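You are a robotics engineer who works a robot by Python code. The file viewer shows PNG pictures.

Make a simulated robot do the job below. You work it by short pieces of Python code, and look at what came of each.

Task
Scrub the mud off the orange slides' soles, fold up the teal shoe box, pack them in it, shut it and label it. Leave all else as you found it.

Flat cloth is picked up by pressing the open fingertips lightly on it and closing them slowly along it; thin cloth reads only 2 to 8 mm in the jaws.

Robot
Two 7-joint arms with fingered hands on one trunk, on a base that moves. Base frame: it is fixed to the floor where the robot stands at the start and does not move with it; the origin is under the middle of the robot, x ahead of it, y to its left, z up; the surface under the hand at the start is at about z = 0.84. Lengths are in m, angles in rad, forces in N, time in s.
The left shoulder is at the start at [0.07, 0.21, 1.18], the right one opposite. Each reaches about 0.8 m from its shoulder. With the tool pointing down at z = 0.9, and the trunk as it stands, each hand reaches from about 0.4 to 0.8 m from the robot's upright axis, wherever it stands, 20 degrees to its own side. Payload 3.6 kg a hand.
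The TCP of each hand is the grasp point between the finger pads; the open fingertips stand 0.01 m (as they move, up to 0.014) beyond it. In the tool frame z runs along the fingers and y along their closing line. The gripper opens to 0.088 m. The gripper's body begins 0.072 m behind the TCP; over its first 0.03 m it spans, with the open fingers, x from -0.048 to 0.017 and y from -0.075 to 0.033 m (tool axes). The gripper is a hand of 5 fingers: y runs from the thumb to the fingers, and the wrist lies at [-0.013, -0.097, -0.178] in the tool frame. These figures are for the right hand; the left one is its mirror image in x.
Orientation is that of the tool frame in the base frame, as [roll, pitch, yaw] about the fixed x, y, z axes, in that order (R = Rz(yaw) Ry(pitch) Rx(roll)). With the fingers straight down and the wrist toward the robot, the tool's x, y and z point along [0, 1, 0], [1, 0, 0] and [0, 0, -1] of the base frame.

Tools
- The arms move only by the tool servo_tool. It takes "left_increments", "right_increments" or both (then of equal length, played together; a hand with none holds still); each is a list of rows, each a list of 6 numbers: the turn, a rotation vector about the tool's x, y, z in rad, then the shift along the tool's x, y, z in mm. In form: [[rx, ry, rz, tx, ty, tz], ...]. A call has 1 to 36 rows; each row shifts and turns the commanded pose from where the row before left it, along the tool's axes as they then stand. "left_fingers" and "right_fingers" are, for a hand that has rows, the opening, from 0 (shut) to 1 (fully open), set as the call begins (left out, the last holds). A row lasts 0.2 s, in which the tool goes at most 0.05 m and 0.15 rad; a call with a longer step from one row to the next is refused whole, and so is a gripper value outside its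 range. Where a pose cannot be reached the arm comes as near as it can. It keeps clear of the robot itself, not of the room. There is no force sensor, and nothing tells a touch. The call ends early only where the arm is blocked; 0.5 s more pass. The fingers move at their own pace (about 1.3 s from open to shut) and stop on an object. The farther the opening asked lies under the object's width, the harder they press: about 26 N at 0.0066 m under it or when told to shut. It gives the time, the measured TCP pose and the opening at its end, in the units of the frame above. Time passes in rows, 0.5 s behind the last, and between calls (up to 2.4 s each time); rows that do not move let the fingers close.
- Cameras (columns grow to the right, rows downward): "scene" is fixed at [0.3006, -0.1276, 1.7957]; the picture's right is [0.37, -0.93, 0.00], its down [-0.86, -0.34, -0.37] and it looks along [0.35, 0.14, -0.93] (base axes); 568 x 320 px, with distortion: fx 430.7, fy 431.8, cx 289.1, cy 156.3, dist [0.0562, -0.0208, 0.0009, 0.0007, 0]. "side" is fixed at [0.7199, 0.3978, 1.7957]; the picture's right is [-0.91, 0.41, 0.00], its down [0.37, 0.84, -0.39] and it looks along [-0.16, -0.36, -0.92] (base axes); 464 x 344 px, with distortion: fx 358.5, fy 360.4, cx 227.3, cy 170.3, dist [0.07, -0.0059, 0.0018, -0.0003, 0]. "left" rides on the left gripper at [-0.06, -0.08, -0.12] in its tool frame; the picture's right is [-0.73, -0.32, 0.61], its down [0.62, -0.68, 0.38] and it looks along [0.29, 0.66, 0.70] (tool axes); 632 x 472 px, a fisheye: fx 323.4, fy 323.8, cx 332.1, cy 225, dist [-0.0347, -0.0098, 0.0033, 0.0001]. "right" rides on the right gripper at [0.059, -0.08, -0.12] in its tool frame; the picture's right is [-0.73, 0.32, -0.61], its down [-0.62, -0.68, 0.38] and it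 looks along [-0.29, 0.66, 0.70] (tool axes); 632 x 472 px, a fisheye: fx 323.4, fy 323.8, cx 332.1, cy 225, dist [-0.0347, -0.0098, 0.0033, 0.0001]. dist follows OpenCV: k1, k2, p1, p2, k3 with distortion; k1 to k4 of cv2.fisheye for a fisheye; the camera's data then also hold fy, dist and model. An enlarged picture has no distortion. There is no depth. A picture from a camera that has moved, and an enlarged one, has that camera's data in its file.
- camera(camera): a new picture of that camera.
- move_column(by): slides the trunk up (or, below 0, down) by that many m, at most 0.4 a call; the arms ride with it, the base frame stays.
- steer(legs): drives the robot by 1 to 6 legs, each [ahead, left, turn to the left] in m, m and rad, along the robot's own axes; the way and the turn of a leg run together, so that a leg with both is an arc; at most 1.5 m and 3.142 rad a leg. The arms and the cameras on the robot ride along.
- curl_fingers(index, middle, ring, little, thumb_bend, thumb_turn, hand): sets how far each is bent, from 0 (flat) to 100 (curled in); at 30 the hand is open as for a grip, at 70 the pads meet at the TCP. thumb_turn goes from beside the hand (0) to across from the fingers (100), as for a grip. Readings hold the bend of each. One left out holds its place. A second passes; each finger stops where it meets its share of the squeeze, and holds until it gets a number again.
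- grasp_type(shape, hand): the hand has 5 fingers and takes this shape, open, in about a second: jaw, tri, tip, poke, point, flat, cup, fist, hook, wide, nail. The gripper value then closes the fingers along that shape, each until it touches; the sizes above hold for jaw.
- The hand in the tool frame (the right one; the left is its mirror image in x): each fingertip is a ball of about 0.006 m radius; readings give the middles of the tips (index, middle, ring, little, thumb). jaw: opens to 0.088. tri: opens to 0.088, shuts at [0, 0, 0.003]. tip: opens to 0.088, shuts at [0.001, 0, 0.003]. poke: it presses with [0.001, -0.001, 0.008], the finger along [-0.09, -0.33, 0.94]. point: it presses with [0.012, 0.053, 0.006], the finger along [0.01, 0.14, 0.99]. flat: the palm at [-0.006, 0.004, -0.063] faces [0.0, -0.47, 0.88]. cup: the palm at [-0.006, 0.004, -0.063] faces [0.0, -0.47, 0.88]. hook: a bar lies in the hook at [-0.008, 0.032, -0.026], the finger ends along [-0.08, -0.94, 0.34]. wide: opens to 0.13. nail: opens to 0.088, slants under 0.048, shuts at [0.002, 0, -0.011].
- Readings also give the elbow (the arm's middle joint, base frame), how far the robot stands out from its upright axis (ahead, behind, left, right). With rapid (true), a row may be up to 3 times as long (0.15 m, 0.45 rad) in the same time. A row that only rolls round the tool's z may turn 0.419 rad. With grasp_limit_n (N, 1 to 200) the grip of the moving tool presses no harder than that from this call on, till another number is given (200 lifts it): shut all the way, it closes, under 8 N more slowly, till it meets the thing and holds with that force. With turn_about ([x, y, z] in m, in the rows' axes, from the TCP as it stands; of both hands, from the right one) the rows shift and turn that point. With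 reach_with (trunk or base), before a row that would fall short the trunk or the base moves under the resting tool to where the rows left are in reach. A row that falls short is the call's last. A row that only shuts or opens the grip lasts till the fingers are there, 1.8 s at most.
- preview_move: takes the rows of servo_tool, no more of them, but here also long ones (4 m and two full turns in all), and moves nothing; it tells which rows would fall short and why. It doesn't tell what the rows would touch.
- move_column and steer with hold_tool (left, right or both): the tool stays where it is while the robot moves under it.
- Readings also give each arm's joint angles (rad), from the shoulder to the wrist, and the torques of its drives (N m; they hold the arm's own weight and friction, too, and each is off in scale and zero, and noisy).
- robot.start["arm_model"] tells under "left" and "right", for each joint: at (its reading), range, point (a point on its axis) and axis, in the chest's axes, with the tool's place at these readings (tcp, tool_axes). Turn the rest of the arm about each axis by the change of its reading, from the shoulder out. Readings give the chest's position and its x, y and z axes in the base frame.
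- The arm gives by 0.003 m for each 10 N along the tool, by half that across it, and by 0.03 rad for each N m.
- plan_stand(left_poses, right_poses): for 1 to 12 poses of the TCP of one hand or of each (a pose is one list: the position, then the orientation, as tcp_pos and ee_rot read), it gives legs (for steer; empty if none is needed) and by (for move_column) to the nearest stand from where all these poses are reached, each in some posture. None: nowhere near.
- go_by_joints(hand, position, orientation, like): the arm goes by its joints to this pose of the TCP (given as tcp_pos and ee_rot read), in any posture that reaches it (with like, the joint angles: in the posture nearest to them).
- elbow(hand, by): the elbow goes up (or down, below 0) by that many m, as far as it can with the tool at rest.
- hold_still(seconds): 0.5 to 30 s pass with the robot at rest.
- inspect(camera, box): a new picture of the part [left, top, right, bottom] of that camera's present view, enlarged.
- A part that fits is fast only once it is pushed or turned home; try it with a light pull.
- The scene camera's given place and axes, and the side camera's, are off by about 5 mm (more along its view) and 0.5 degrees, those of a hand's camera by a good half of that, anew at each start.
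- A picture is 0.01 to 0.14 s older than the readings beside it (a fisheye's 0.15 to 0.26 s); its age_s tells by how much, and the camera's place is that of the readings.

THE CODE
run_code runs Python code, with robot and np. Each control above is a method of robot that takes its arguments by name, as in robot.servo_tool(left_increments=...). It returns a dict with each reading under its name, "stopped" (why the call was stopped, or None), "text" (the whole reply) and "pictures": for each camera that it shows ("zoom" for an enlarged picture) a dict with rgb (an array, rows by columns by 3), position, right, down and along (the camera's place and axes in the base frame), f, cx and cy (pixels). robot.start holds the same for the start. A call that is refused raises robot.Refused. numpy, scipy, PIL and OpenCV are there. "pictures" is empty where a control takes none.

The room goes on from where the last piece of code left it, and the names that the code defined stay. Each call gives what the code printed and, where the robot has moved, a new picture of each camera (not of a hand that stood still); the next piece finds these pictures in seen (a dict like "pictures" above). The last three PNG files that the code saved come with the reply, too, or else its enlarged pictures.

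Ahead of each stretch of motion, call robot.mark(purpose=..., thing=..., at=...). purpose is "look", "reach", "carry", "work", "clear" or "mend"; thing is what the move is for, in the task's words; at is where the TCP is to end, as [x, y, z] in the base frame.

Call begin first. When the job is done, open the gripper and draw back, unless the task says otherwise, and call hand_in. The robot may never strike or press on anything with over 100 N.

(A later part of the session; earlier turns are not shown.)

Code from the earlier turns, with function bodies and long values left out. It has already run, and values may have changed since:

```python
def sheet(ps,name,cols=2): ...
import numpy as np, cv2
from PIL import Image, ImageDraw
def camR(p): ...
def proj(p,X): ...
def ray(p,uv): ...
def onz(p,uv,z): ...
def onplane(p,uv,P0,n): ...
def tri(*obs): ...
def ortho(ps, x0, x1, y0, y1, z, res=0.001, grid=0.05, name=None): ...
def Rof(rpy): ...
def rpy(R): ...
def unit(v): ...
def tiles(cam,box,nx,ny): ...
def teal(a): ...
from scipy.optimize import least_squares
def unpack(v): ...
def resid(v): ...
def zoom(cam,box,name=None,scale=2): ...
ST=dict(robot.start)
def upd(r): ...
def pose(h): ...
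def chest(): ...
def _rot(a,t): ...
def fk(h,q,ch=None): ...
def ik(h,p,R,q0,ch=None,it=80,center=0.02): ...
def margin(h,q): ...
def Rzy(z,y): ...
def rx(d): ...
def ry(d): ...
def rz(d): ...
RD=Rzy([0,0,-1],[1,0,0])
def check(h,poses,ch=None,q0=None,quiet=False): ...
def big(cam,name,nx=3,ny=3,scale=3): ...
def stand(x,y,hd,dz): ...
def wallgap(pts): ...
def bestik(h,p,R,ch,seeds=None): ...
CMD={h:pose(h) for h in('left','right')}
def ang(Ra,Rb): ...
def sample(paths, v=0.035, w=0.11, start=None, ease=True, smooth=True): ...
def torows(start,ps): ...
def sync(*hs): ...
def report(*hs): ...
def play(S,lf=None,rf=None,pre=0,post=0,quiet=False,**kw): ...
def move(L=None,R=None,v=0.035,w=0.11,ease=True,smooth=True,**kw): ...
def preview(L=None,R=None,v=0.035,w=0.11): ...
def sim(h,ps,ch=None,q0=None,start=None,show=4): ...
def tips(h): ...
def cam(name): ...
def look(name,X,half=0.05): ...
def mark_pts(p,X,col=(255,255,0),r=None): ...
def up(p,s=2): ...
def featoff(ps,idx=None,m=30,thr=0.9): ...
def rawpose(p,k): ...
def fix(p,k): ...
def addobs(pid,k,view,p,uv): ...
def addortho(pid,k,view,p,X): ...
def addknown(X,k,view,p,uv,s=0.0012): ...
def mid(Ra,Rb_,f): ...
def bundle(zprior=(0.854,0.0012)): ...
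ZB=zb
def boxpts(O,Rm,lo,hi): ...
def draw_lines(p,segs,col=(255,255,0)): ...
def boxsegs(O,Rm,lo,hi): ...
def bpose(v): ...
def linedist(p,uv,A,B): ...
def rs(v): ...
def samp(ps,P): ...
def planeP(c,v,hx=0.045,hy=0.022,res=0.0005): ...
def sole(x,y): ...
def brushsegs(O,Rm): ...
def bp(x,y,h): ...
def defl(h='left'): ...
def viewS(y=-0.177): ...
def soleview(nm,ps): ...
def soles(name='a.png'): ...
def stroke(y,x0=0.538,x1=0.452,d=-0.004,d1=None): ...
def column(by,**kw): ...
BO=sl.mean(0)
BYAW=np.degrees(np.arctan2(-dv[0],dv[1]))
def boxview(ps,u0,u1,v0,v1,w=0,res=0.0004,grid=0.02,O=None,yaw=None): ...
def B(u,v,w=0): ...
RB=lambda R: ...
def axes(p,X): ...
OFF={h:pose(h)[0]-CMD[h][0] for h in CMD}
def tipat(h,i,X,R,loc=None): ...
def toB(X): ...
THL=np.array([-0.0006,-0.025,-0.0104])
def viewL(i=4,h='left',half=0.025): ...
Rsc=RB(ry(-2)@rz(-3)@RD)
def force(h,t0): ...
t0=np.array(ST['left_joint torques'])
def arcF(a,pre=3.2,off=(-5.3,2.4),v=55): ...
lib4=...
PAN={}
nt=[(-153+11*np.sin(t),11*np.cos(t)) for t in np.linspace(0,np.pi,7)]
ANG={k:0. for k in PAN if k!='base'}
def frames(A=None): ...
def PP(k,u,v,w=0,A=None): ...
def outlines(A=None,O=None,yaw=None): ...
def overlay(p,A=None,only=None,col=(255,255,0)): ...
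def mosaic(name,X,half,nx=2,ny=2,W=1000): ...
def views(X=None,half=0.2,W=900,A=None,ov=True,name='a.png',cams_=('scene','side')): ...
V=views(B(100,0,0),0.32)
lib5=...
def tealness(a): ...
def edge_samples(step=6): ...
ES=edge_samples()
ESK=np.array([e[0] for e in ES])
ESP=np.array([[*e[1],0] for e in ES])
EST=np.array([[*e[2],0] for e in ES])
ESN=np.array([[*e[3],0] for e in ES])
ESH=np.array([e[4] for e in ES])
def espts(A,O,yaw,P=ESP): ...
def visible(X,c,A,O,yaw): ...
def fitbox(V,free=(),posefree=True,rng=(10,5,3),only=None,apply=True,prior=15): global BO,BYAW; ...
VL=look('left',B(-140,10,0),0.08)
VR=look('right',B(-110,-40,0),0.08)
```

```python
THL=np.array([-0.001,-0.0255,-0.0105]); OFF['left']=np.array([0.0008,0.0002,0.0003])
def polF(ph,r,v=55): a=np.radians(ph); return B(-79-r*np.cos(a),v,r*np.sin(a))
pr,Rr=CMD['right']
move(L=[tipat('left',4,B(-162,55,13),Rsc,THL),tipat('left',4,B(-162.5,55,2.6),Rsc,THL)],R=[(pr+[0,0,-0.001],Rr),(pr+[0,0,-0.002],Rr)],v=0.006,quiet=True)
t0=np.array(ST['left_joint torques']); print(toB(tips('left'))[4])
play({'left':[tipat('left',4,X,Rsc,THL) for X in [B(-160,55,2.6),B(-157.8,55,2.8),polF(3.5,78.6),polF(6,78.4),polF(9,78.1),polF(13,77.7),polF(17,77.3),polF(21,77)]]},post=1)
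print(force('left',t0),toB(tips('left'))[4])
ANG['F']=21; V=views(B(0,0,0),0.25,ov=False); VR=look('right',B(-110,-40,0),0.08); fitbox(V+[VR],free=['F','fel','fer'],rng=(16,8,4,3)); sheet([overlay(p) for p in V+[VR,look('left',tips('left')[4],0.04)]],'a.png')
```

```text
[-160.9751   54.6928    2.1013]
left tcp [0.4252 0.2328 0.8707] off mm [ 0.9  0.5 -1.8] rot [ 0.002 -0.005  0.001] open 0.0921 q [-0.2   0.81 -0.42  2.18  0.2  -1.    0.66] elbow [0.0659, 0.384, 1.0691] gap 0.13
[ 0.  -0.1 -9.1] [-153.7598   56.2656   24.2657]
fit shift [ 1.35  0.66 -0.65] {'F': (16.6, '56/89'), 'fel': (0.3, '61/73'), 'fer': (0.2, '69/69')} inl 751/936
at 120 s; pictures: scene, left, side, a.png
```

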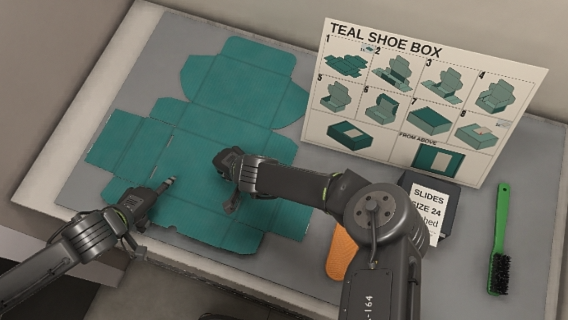

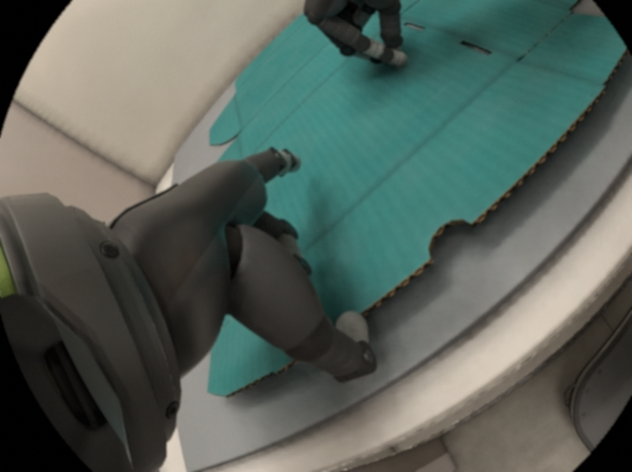

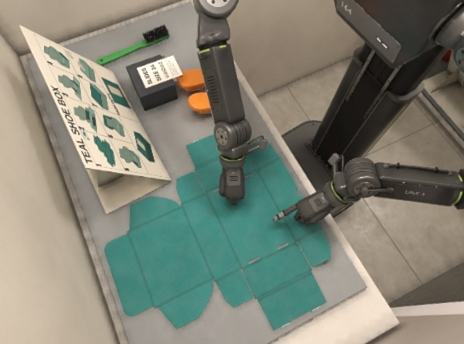

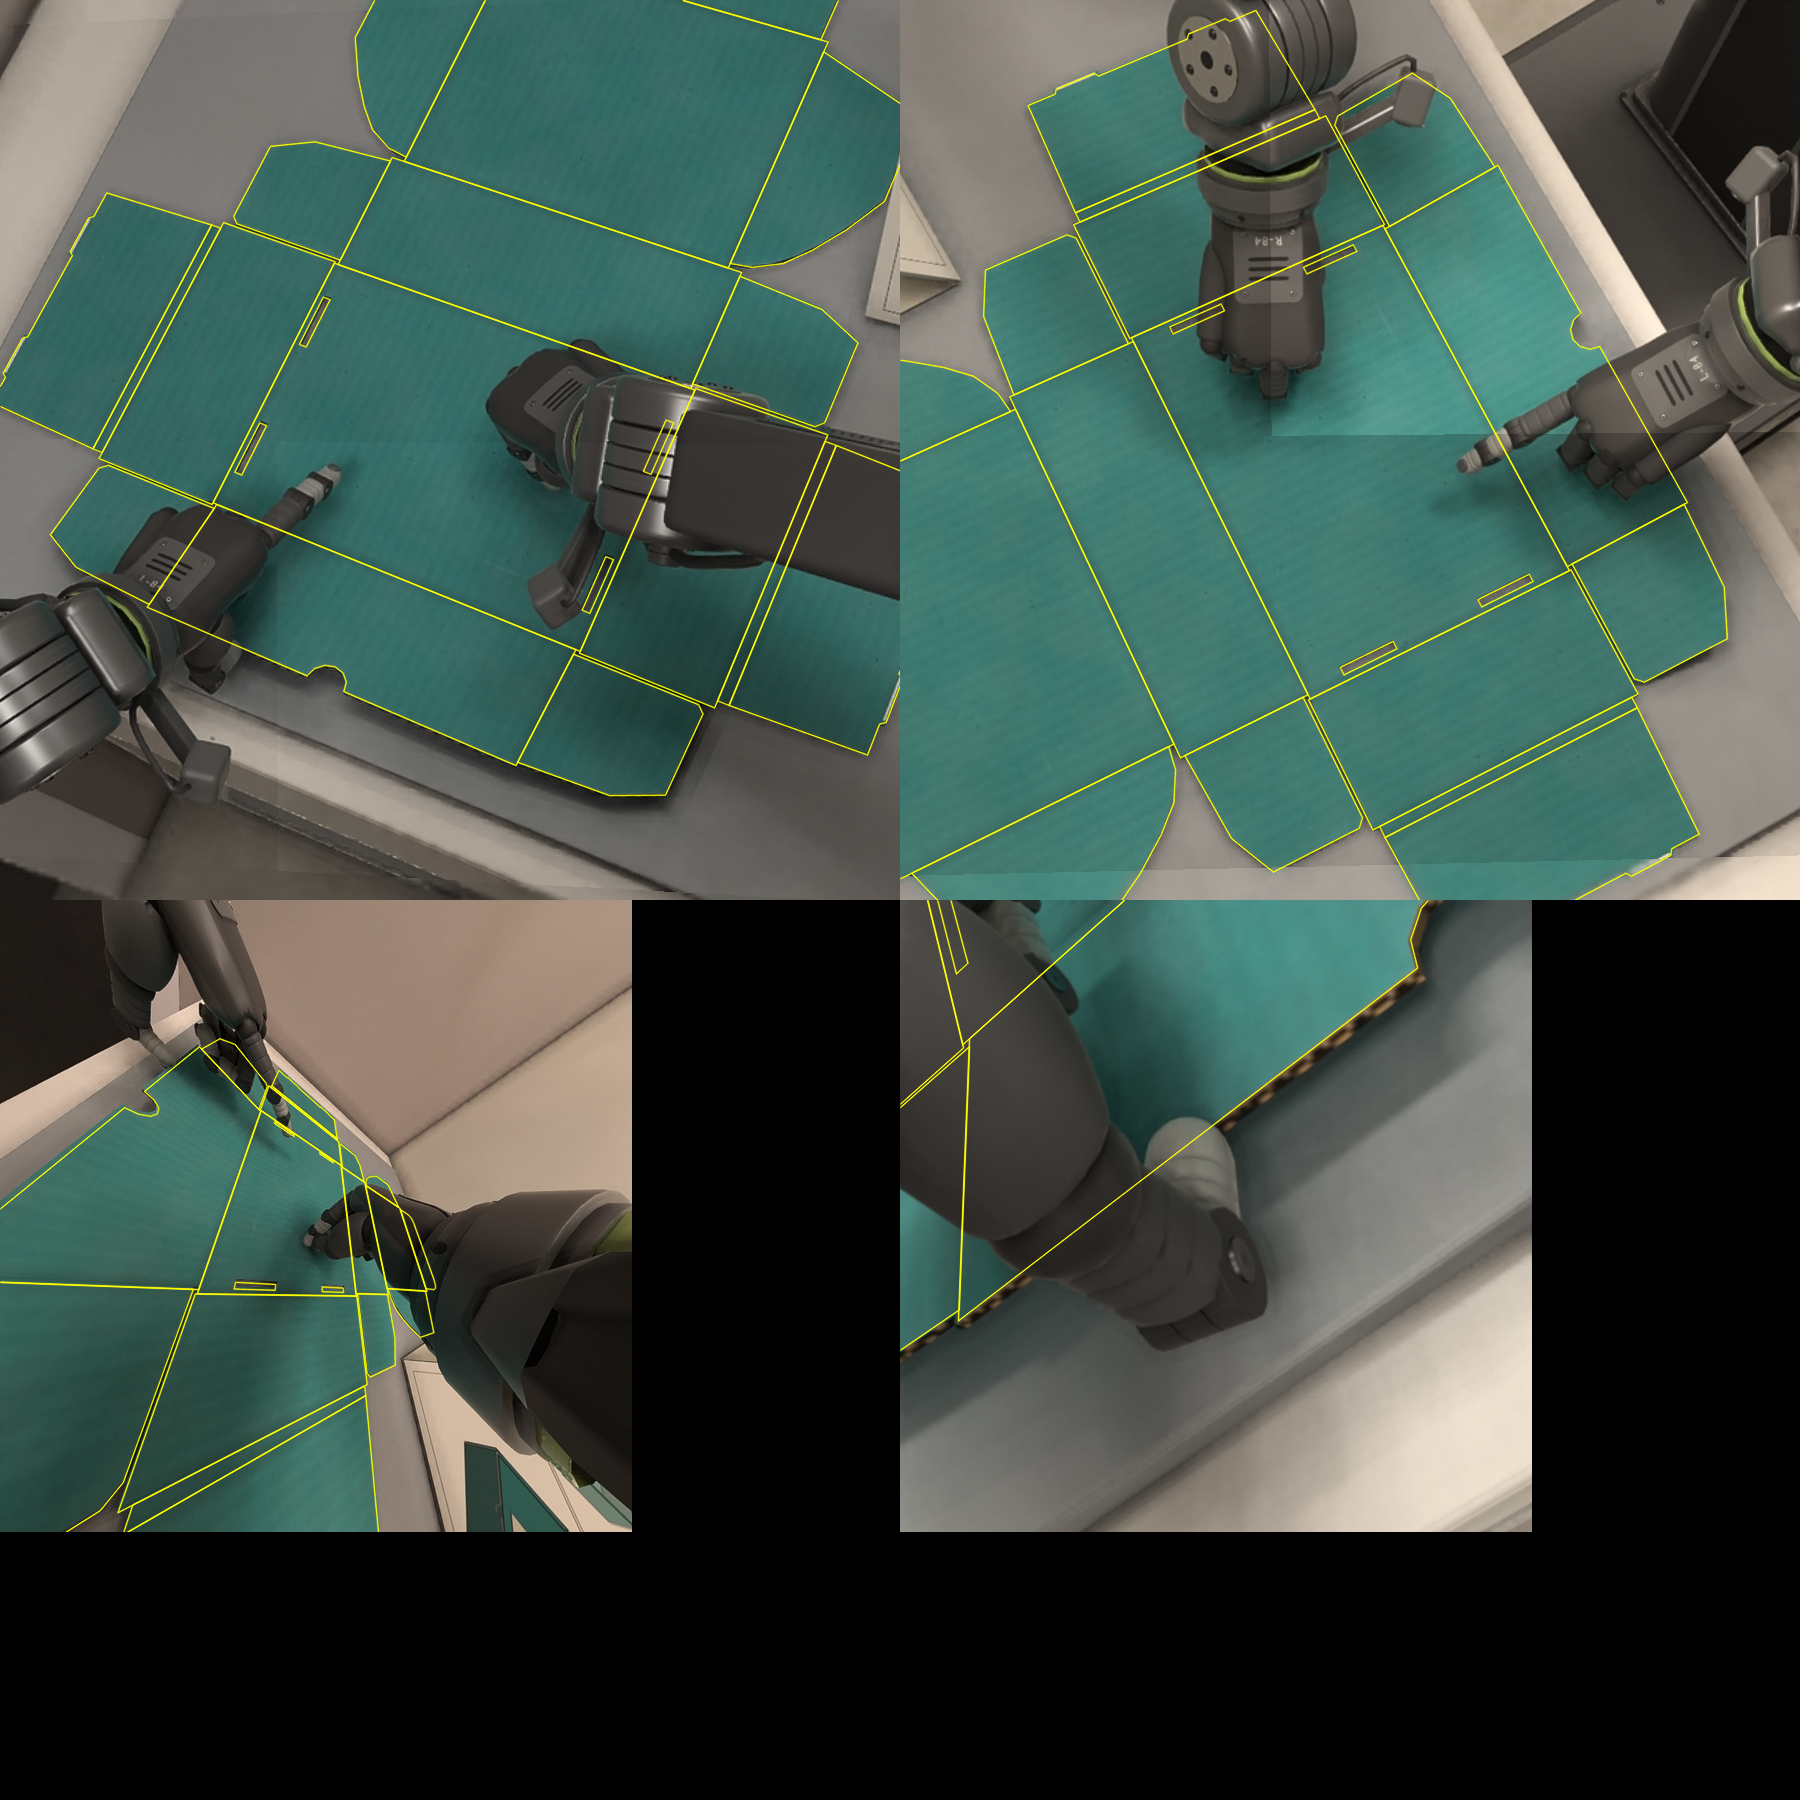

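```python
W=[(25,76.3),(30,75.8),(36,75),(43,74),(51,72.5),(60,70),(70,67.5),(80,65),(90,63),(99,62),(106,62)]
play({'left':[tipat('left',4,polF(*w),Rsc,THL) for w in W]},post=1)
print(force('left',t0),toB(tips('left'))[4],ST['left_joint torques'])
ANG['F']=112; V=views(B(0,0,0),0.25,ov=False); VR=look('right',B(-70,-20,30),0.08); fitbox(V+[VR],free=['F','fel','fer'],rng=(16,8,4,3)); sheet([overlay(p) for p in V+[VR,look('left',tips('left')[4],0.06)]],'a.png')
```

```text
left tcp [0.5123 0.2372 0.914 ] off mm [-2.9  0.5  9.5] rot [ 0.006  0.008 -0.002] open 0.0931 q [ 0.17  0.71 -0.48  2.02  0.39 -1.17  0.52] elbow [0.1482, 0.3714, 1.0561] gap 0.10
[-24.8   3.9  21.2] [-68.6874  60.1092  69.6604] [2.85, 0.87, -0.14, -1.39, -0.05, 1.35, 0.11]
fit shift [ 1.09 -7.6  -0.58] {'F': (122.4, '7/17'), 'fel': (16.2, '11/13'), 'fer': (15.4, '4/9')} inl 56/131
at 123 s; pictures: scene, left, side, a.png
```

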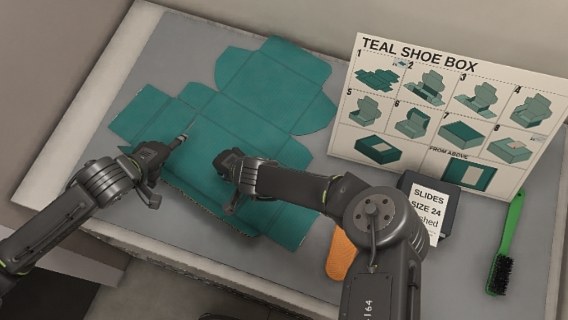

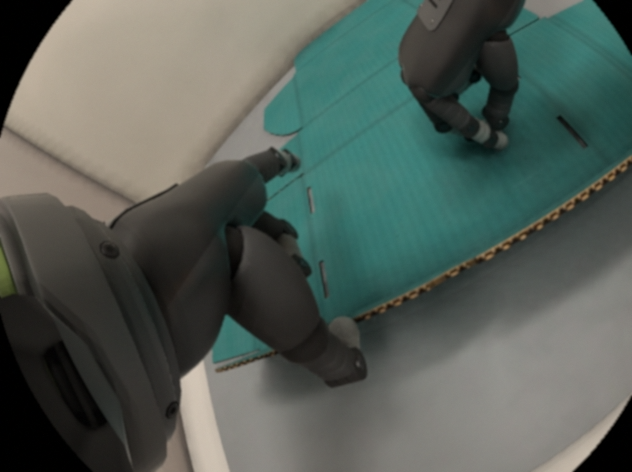

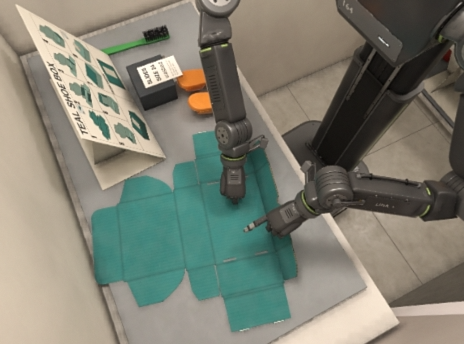

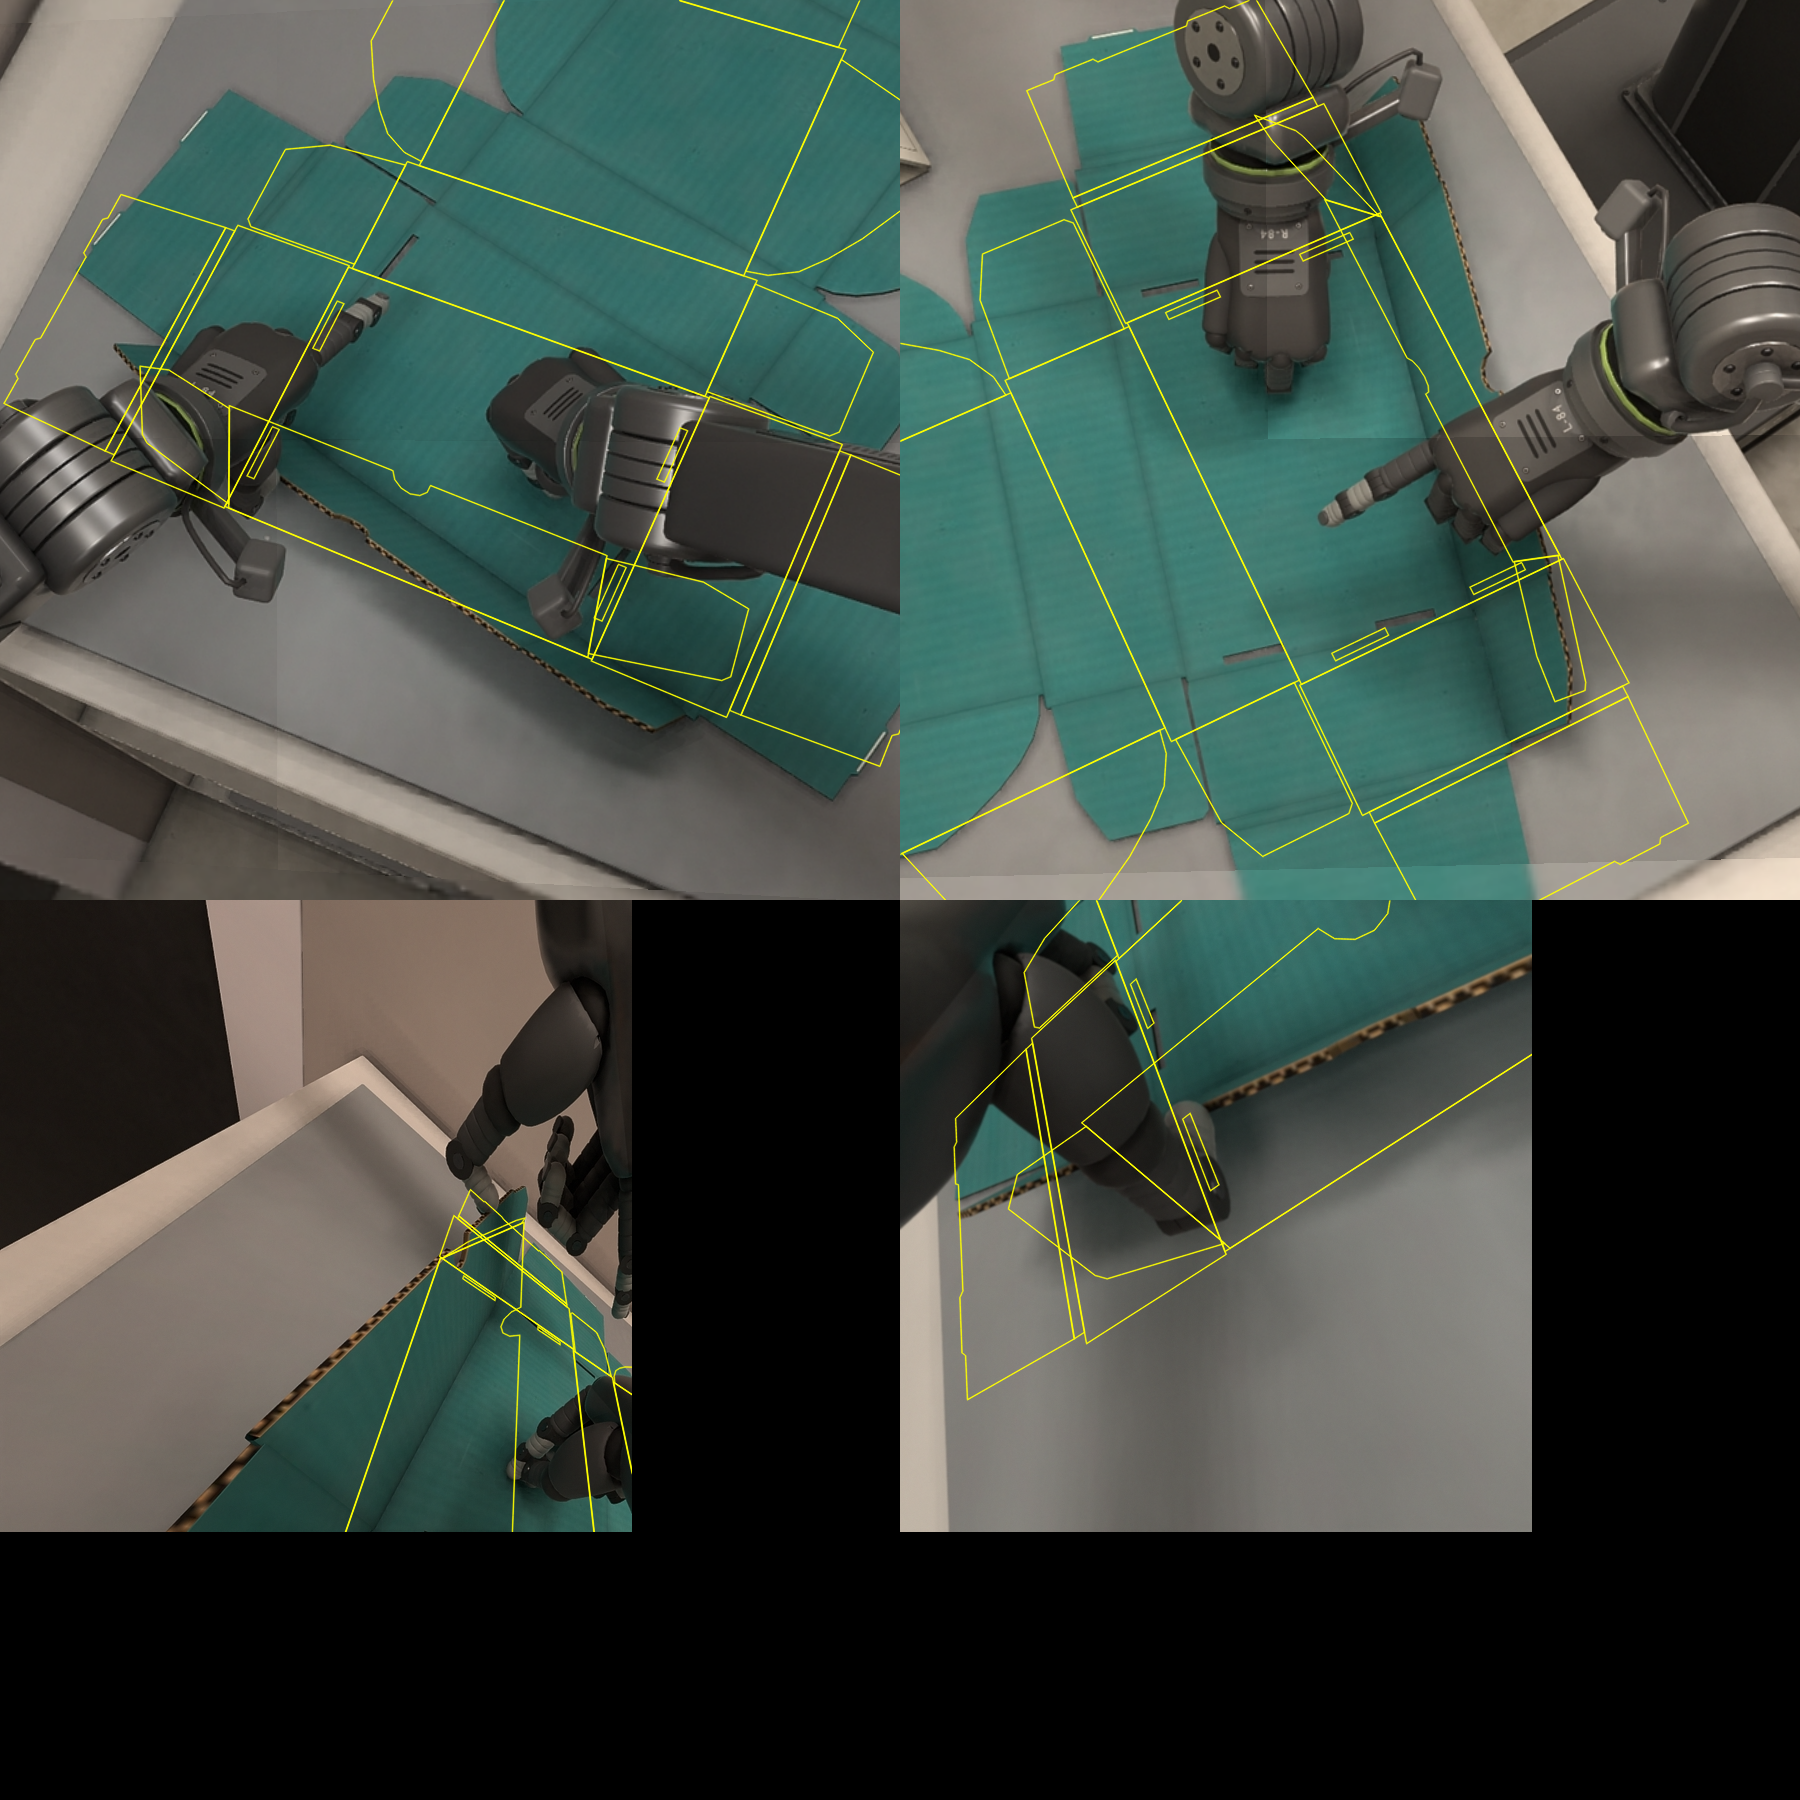

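```python
BO0=np.array([0.55,0.1817,0.8548]); BYAW0=2.48
hp=np.array([0.5625,0.117,ZB]); BYAW=1.3-13.5; BO=hp+rz(BYAW)@np.array([-0.010,0.065,0]); ANG.update(F=65,fel=0,fer=0)
V=views(B(80,0,0),0.32,ov=False); fitbox(V,free=['F'],rng=(25,15,8,4,3)); fitbox(V+[VR],free=['F','fel','fer','T','dfr','K','D'],rng=(6,3)); print(BO,BYAW)
sheet([overlay(p) for p in V],'a.png')
Sn=tiles('scene',[284,0,568,320],2,3); Dn=tiles('side',[0,0,232,230],2,2)
Image.fromarray(np.hstack([ortho(v,0.48,1.0,-0.64,0.1,0.856,res=0.0009,grid=0.05) for v in (Sn,Dn)])).save('b.png')
```

```text
fit shift [ 19.57 -15.15   0.31] {'F': (65.7, '54/55')} inl 667/714
fit shift [-0.18  0.02 -0.01] {'F': (65.4, '57/92'), 'fel': (0.6, '37/45'), 'fer': (0.9, '32/34'), 'T': (-0.6, '79/79'), 'dfr': (-0.6, '65/68'), 'K': (1.3, '0/0'), 'D': (-1.3, '0/0')} inl 724/857
[0.5859 0.1675 0.8548] -11.896576444470897
at 123 s; pictures: a.png, b.png
```

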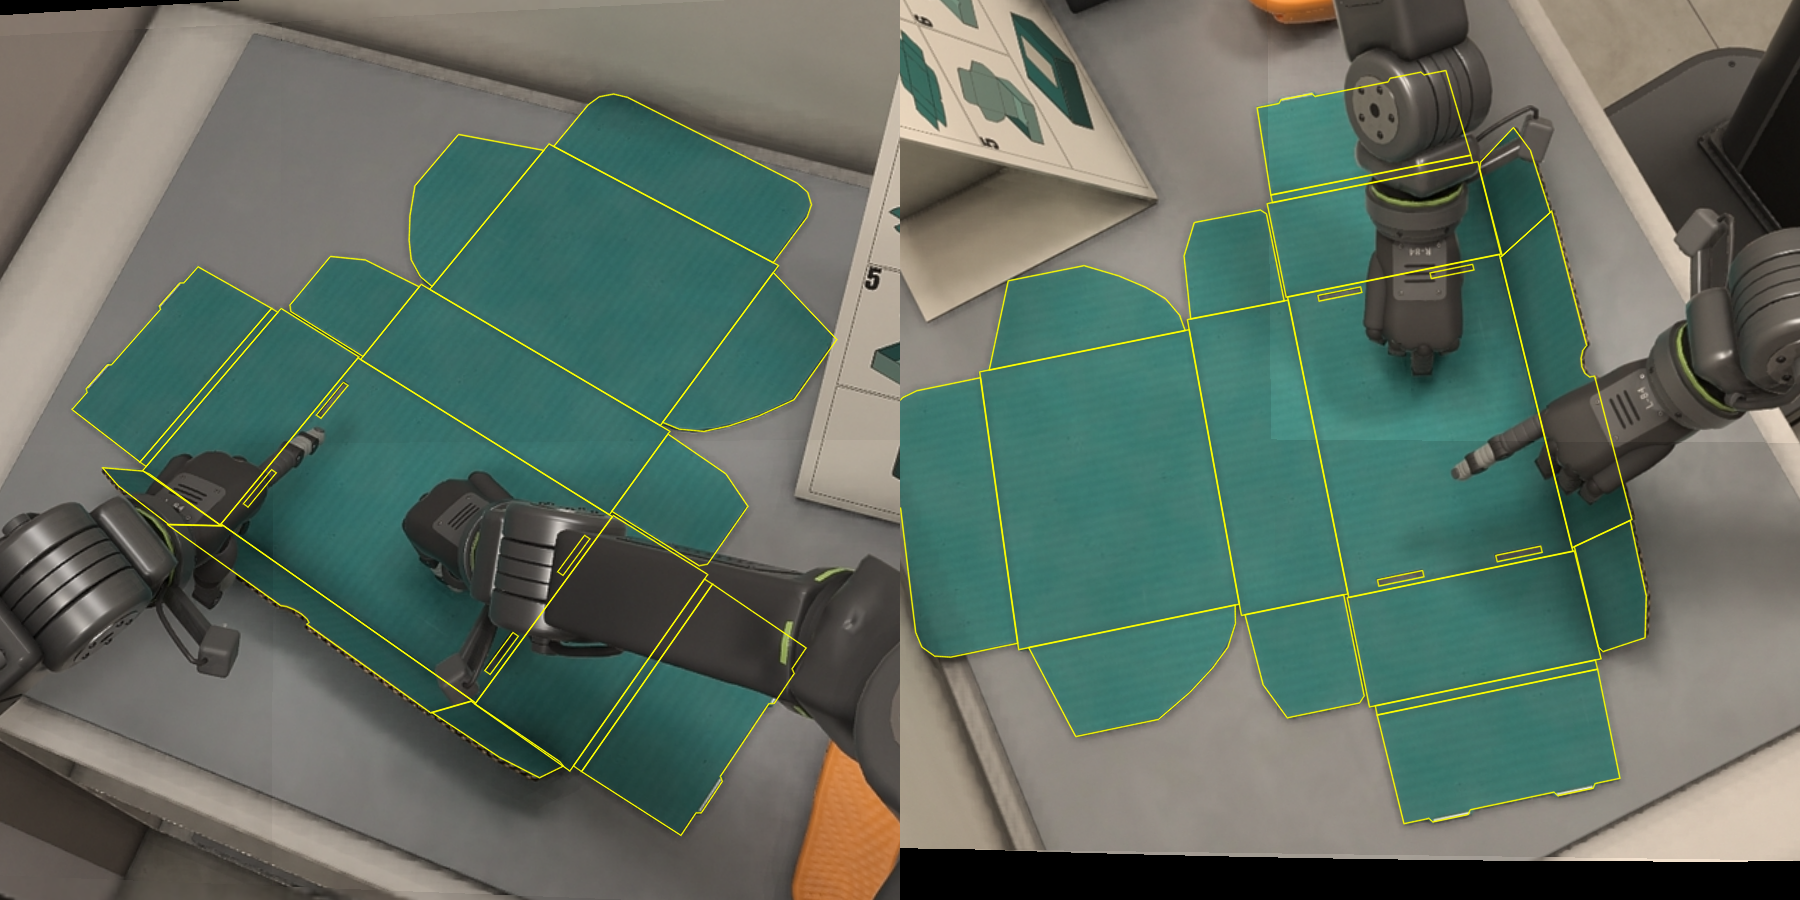

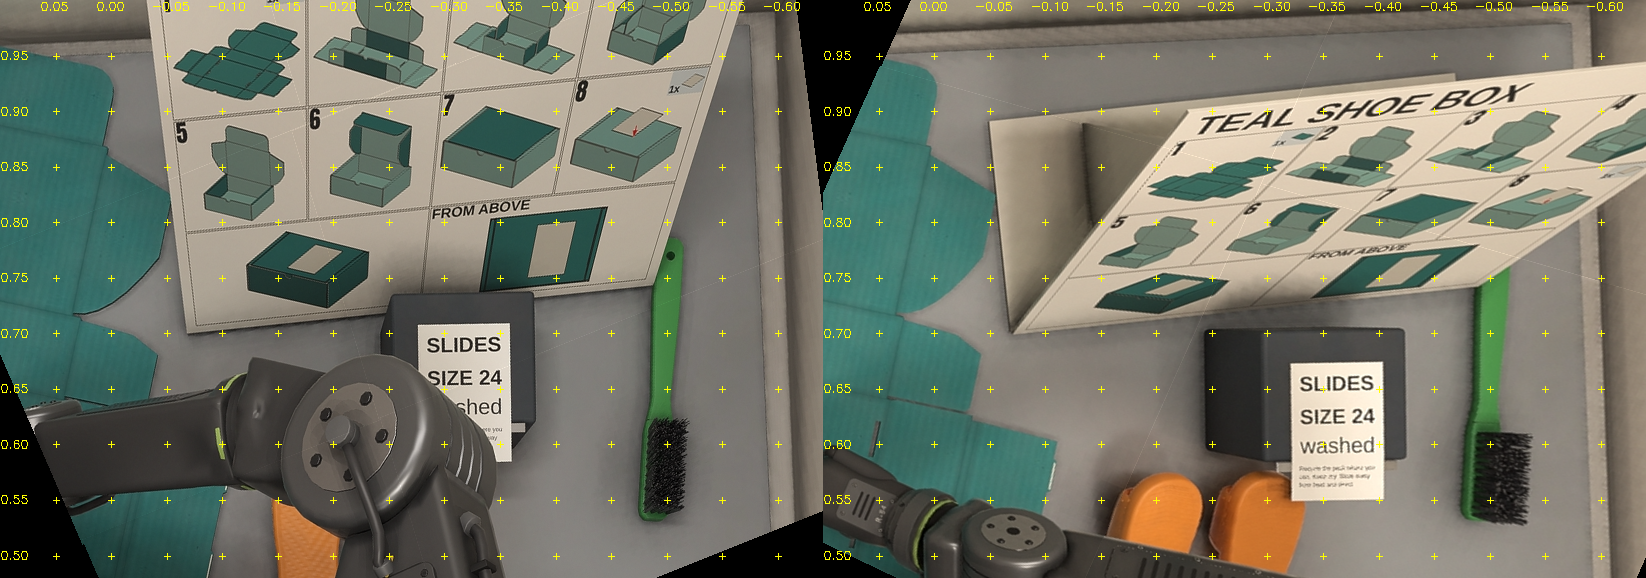

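```python
robot.mark(purpose='mend',thing='teal shoe box',at=(pose('left')[0]+[-0.02,-0.01,0.04]).tolist())
p0=CMD['left'][0].copy()
play({'left':[(p0+d,Rsc) for d in(np.array([-0.004,0.001,0.007]),np.array([-0.008,0.001,0.014]),np.array([-0.013,0.0,0.024]),np.array([-0.016,0.0,0.038]))]},post=3)
report('right')
V=views(B(0,0,0),0.25,ov=False); VR=look('right',B(-90,-20,30),0.08); ANG.update(F=52,K=0,D=0,T=0,dfr=0); fitbox(V+[VR],free=['F','fel','fer'],rng=(20,10,5,3)); sheet([overlay(p) for p in V],'a.png')
```

```text
left tcp [0.4991 0.2361 0.9426] off mm [-0.1 -0.6  0.1] rot [ 0.003 -0.001 -0.001] open 0.0896 q [ 0.15  0.77 -0.46  2.14  0.42 -1.23  0.58] elbow [0.1442, 0.3834, 1.0676] gap 0.09
right tcp [0.5604 0.1158 0.8641] off mm [-0.1 -1.5  5.6] rot [ 0.002 -0.003  0.001] open 0.0 q [ 1.39  0.1  -2.18  1.32 -2.13  0.33 -2.43] elbow [0.4756, -0.2043, 1.2178] gap 0.13
fit shift [-0.08  0.15 -0.02] {'F': (29.5, '70/99'), 'fel': (0.7, '52/65'), 'fer': (0.6, '56/57')} inl 640/744
at 124 s; pictures: scene, left, side, a.png
```

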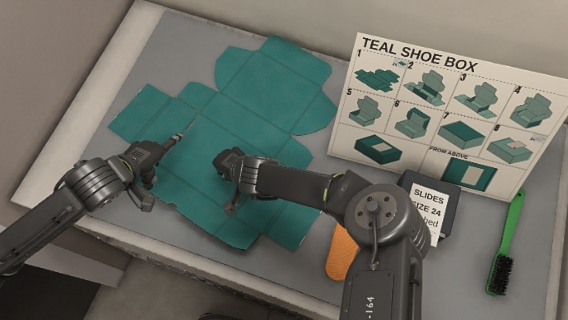

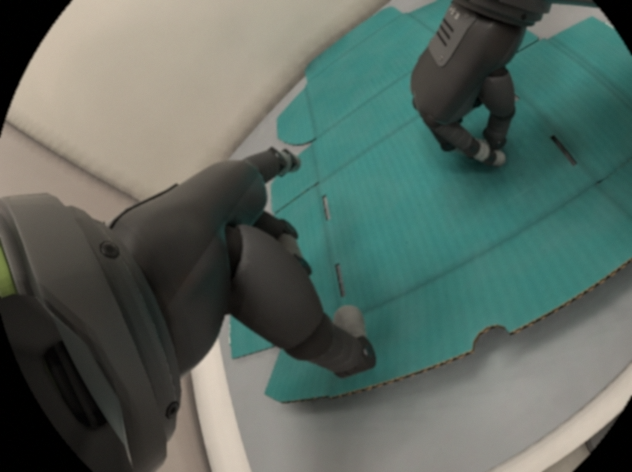

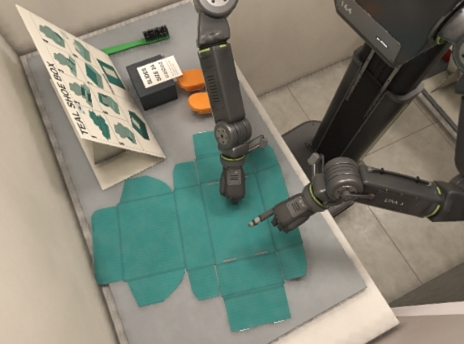

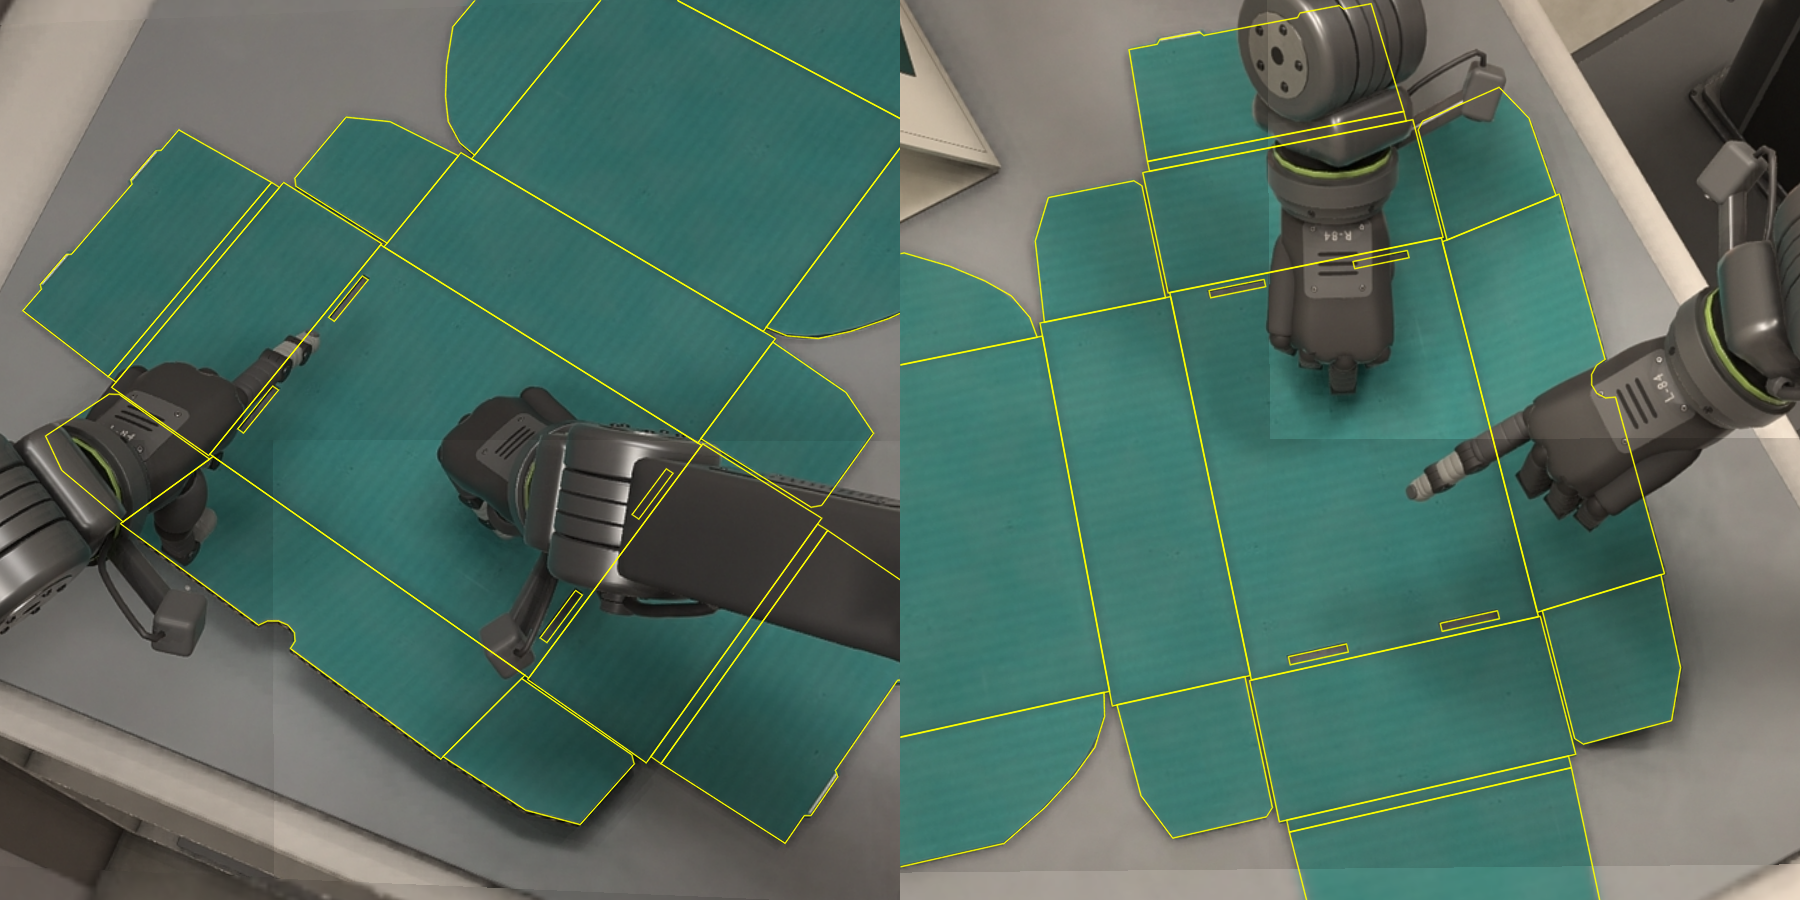

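```python
OFF['right']=np.array([0.0005,-0.0005,0.0005])
robot.mark(purpose='mend',thing='teal shoe box',at=[0.56,0.13,0.862])
Rh2=RB(rz(72)@RD)
play({'right':[(CMD['right'][0]+[0,0,0.008],CMD['right'][1]),(CMD['right'][0]+[0,0,0.018],CMD['right'][1])]},quiet=True)
move(R=[(B(15,-42,20),Rh2)],rf=1.0,v=0.006,post=2,quiet=True); print(ST['right_fingertips'])
move(R=[(B(15,-42,4.5)-OFF['right'],Rh2)],v=0.006); print(np.round(toB(tips('right')),1),ST['right_joint torques'])
def rigid(pose_,O0,y0,O1,y1,f):
    Rr=rz((y1-y0)*f); return (O0+(O1-O0)*f+Rr@(pose_[0]-O0),Rr@pose_[1])
O1=np.array([0.555,0.178,ZB]); y1=2.0
h0=CMD['right']; S={'right':[rigid(h0,BO,BYAW,O1,y1,f) for f in(0.05,0.15,0.3,0.45,0.6,0.75,0.88,0.96,1)]}
play(S,post=1); BO=O1.copy(); BYAW=y1
V=views(B(60,0,0),0.32,ov=False); fitbox(V,free=['F'],rng=(25,15,8,4,3)); sheet([overlay(p) for p in V],'a.png'); print(BO,BYAW)
```

```text
[[0.0074, 0.049, 0.0018], [-0.0069, 0.0497, 0.0028], [-0.0211, -0.0058, -0.0454], [-0.0307, -0.0067, -0.0521], [0.0007, -0.0504, 0.0013]]
right tcp [0.5911 0.1233 0.8629] off mm [-0.2 -0.7  4.1] rot [ 0.009 -0.008 -0.001] open 0.0817 q [ 1.33  0.08 -2.09  1.2  -2.12  0.39 -2.44] elbow [0.4698, -0.1981, 1.2004] gap 0.13
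[[ 22.6   6.6   6.8]
 [ 36.4   2.8   5.9]
 [ 32.3 -54.8  53.5]
 [ 41.1 -58.7  60.2]
 [ -1.9 -90.    6.2]] [11.37, -0.73, 2.2, -0.91, 0.27, 0.43, -0.04]
right tcp [0.5758 0.1369 0.8634] off mm [ 4.9 -0.   4.6] rot [ 0.018 -0.012 -0.007] open 0.0869 q [ 1.41  0.   -2.26  1.16 -1.57  0.21 -2.99] elbow [0.4701, -0.1748, 1.2237] gap 0.13
fit shift [-4.19  5.2  -2.02] {'F': (53.6, '7/17')} inl 52/131
[0.5508 0.1832 0.8548] -0.015848724397523828
at 131 s; pictures: scene, right, side, a.png
```

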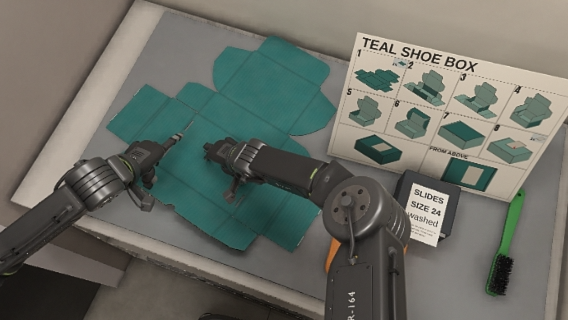

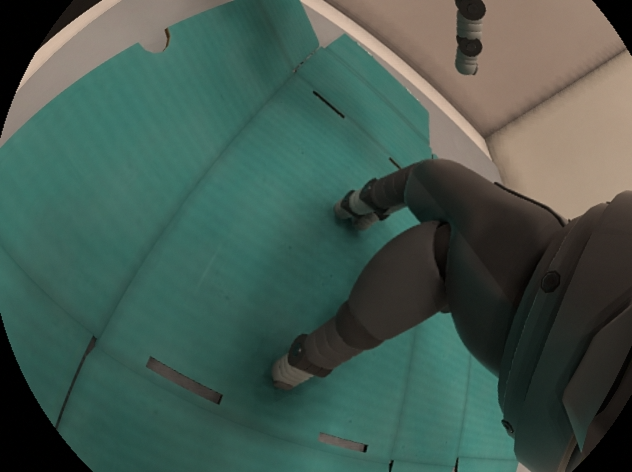

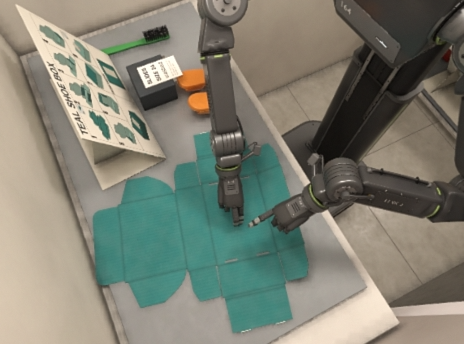

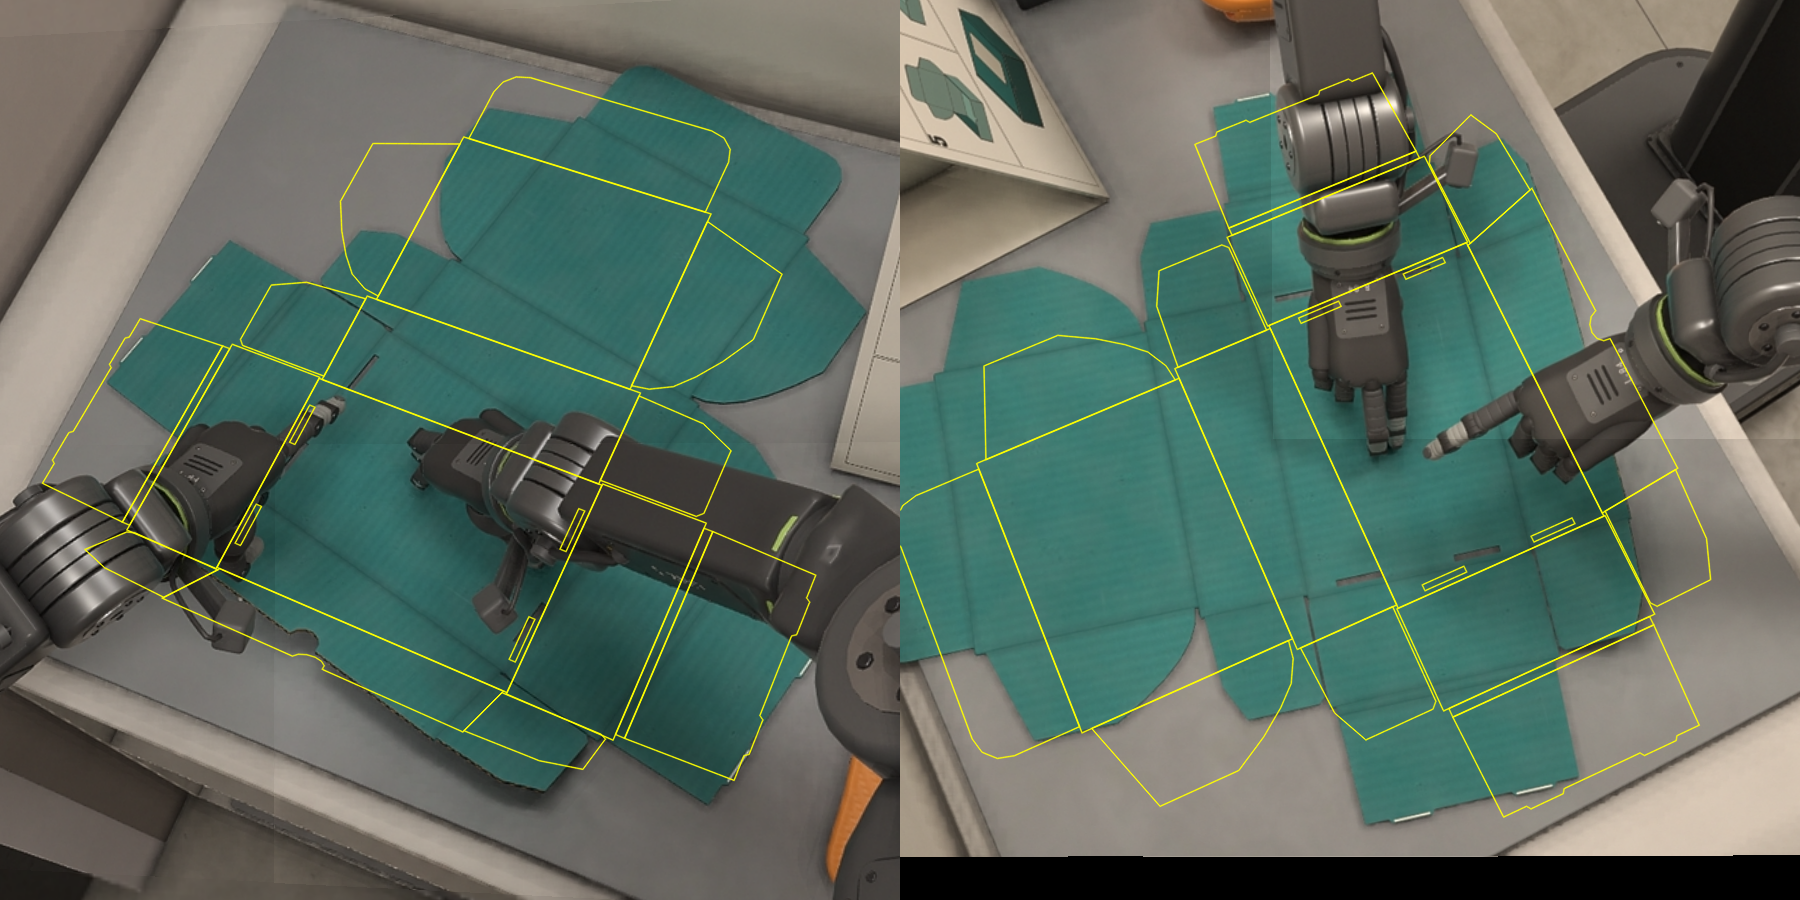

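```python
BO=np.array([0.5858,0.1677,0.8548]); BYAW=-11.9; ANG.update(F=29.5,fel=0,fer=0)
import inspect as _i
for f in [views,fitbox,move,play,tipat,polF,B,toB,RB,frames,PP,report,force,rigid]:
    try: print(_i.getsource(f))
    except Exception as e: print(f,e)
print(PAN)
```

```text
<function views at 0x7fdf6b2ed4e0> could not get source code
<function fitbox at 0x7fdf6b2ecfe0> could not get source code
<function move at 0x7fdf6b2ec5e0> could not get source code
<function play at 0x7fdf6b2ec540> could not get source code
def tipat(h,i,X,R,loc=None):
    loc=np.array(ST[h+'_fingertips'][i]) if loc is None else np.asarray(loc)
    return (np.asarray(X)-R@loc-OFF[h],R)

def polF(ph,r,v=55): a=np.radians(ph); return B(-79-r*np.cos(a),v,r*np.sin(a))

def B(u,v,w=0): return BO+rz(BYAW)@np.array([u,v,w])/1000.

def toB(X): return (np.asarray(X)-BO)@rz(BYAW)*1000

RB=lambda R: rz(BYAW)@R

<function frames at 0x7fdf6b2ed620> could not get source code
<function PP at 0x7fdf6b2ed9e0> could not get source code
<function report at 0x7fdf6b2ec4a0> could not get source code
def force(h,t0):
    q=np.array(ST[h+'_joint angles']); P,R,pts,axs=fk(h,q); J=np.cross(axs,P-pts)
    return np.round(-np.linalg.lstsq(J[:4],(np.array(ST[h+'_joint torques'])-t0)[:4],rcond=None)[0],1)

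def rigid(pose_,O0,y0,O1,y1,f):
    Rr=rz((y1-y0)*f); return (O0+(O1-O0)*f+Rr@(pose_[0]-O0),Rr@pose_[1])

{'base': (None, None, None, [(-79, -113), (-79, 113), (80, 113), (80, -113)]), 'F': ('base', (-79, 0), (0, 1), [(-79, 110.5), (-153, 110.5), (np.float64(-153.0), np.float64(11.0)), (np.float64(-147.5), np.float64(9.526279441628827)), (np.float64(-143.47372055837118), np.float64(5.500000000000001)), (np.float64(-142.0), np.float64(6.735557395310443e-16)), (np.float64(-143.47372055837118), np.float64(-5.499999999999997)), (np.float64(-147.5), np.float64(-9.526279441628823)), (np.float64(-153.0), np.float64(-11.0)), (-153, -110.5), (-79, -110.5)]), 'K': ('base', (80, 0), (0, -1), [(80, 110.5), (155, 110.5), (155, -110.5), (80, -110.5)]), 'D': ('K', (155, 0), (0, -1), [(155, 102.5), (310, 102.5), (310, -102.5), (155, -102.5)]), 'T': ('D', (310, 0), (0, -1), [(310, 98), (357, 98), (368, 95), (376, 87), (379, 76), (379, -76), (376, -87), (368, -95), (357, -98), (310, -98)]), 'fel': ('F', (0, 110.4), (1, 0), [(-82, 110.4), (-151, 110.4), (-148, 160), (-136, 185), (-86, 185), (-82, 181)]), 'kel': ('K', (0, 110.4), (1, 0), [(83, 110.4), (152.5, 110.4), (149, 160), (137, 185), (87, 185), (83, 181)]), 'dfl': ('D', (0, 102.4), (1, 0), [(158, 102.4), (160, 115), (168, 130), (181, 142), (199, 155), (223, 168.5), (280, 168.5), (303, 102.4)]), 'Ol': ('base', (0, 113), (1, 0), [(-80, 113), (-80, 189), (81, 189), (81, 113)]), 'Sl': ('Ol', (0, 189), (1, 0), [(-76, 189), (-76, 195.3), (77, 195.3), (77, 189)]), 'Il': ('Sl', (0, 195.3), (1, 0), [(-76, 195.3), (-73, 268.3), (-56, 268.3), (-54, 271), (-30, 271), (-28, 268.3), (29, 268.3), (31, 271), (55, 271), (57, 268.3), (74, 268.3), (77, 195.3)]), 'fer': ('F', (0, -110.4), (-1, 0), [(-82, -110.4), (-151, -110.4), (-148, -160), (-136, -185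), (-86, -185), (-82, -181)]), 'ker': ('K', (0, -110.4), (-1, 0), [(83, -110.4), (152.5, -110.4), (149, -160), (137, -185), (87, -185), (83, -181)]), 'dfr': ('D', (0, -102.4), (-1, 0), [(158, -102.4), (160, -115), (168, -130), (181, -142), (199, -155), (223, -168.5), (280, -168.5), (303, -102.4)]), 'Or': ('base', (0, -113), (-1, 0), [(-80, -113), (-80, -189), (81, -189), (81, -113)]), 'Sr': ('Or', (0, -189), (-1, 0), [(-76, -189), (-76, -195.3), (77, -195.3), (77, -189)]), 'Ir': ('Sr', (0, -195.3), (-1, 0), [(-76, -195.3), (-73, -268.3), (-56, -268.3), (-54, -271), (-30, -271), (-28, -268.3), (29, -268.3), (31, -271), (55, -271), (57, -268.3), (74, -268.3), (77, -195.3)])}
at 131 s; pictures: none, as the robot has not moved
```

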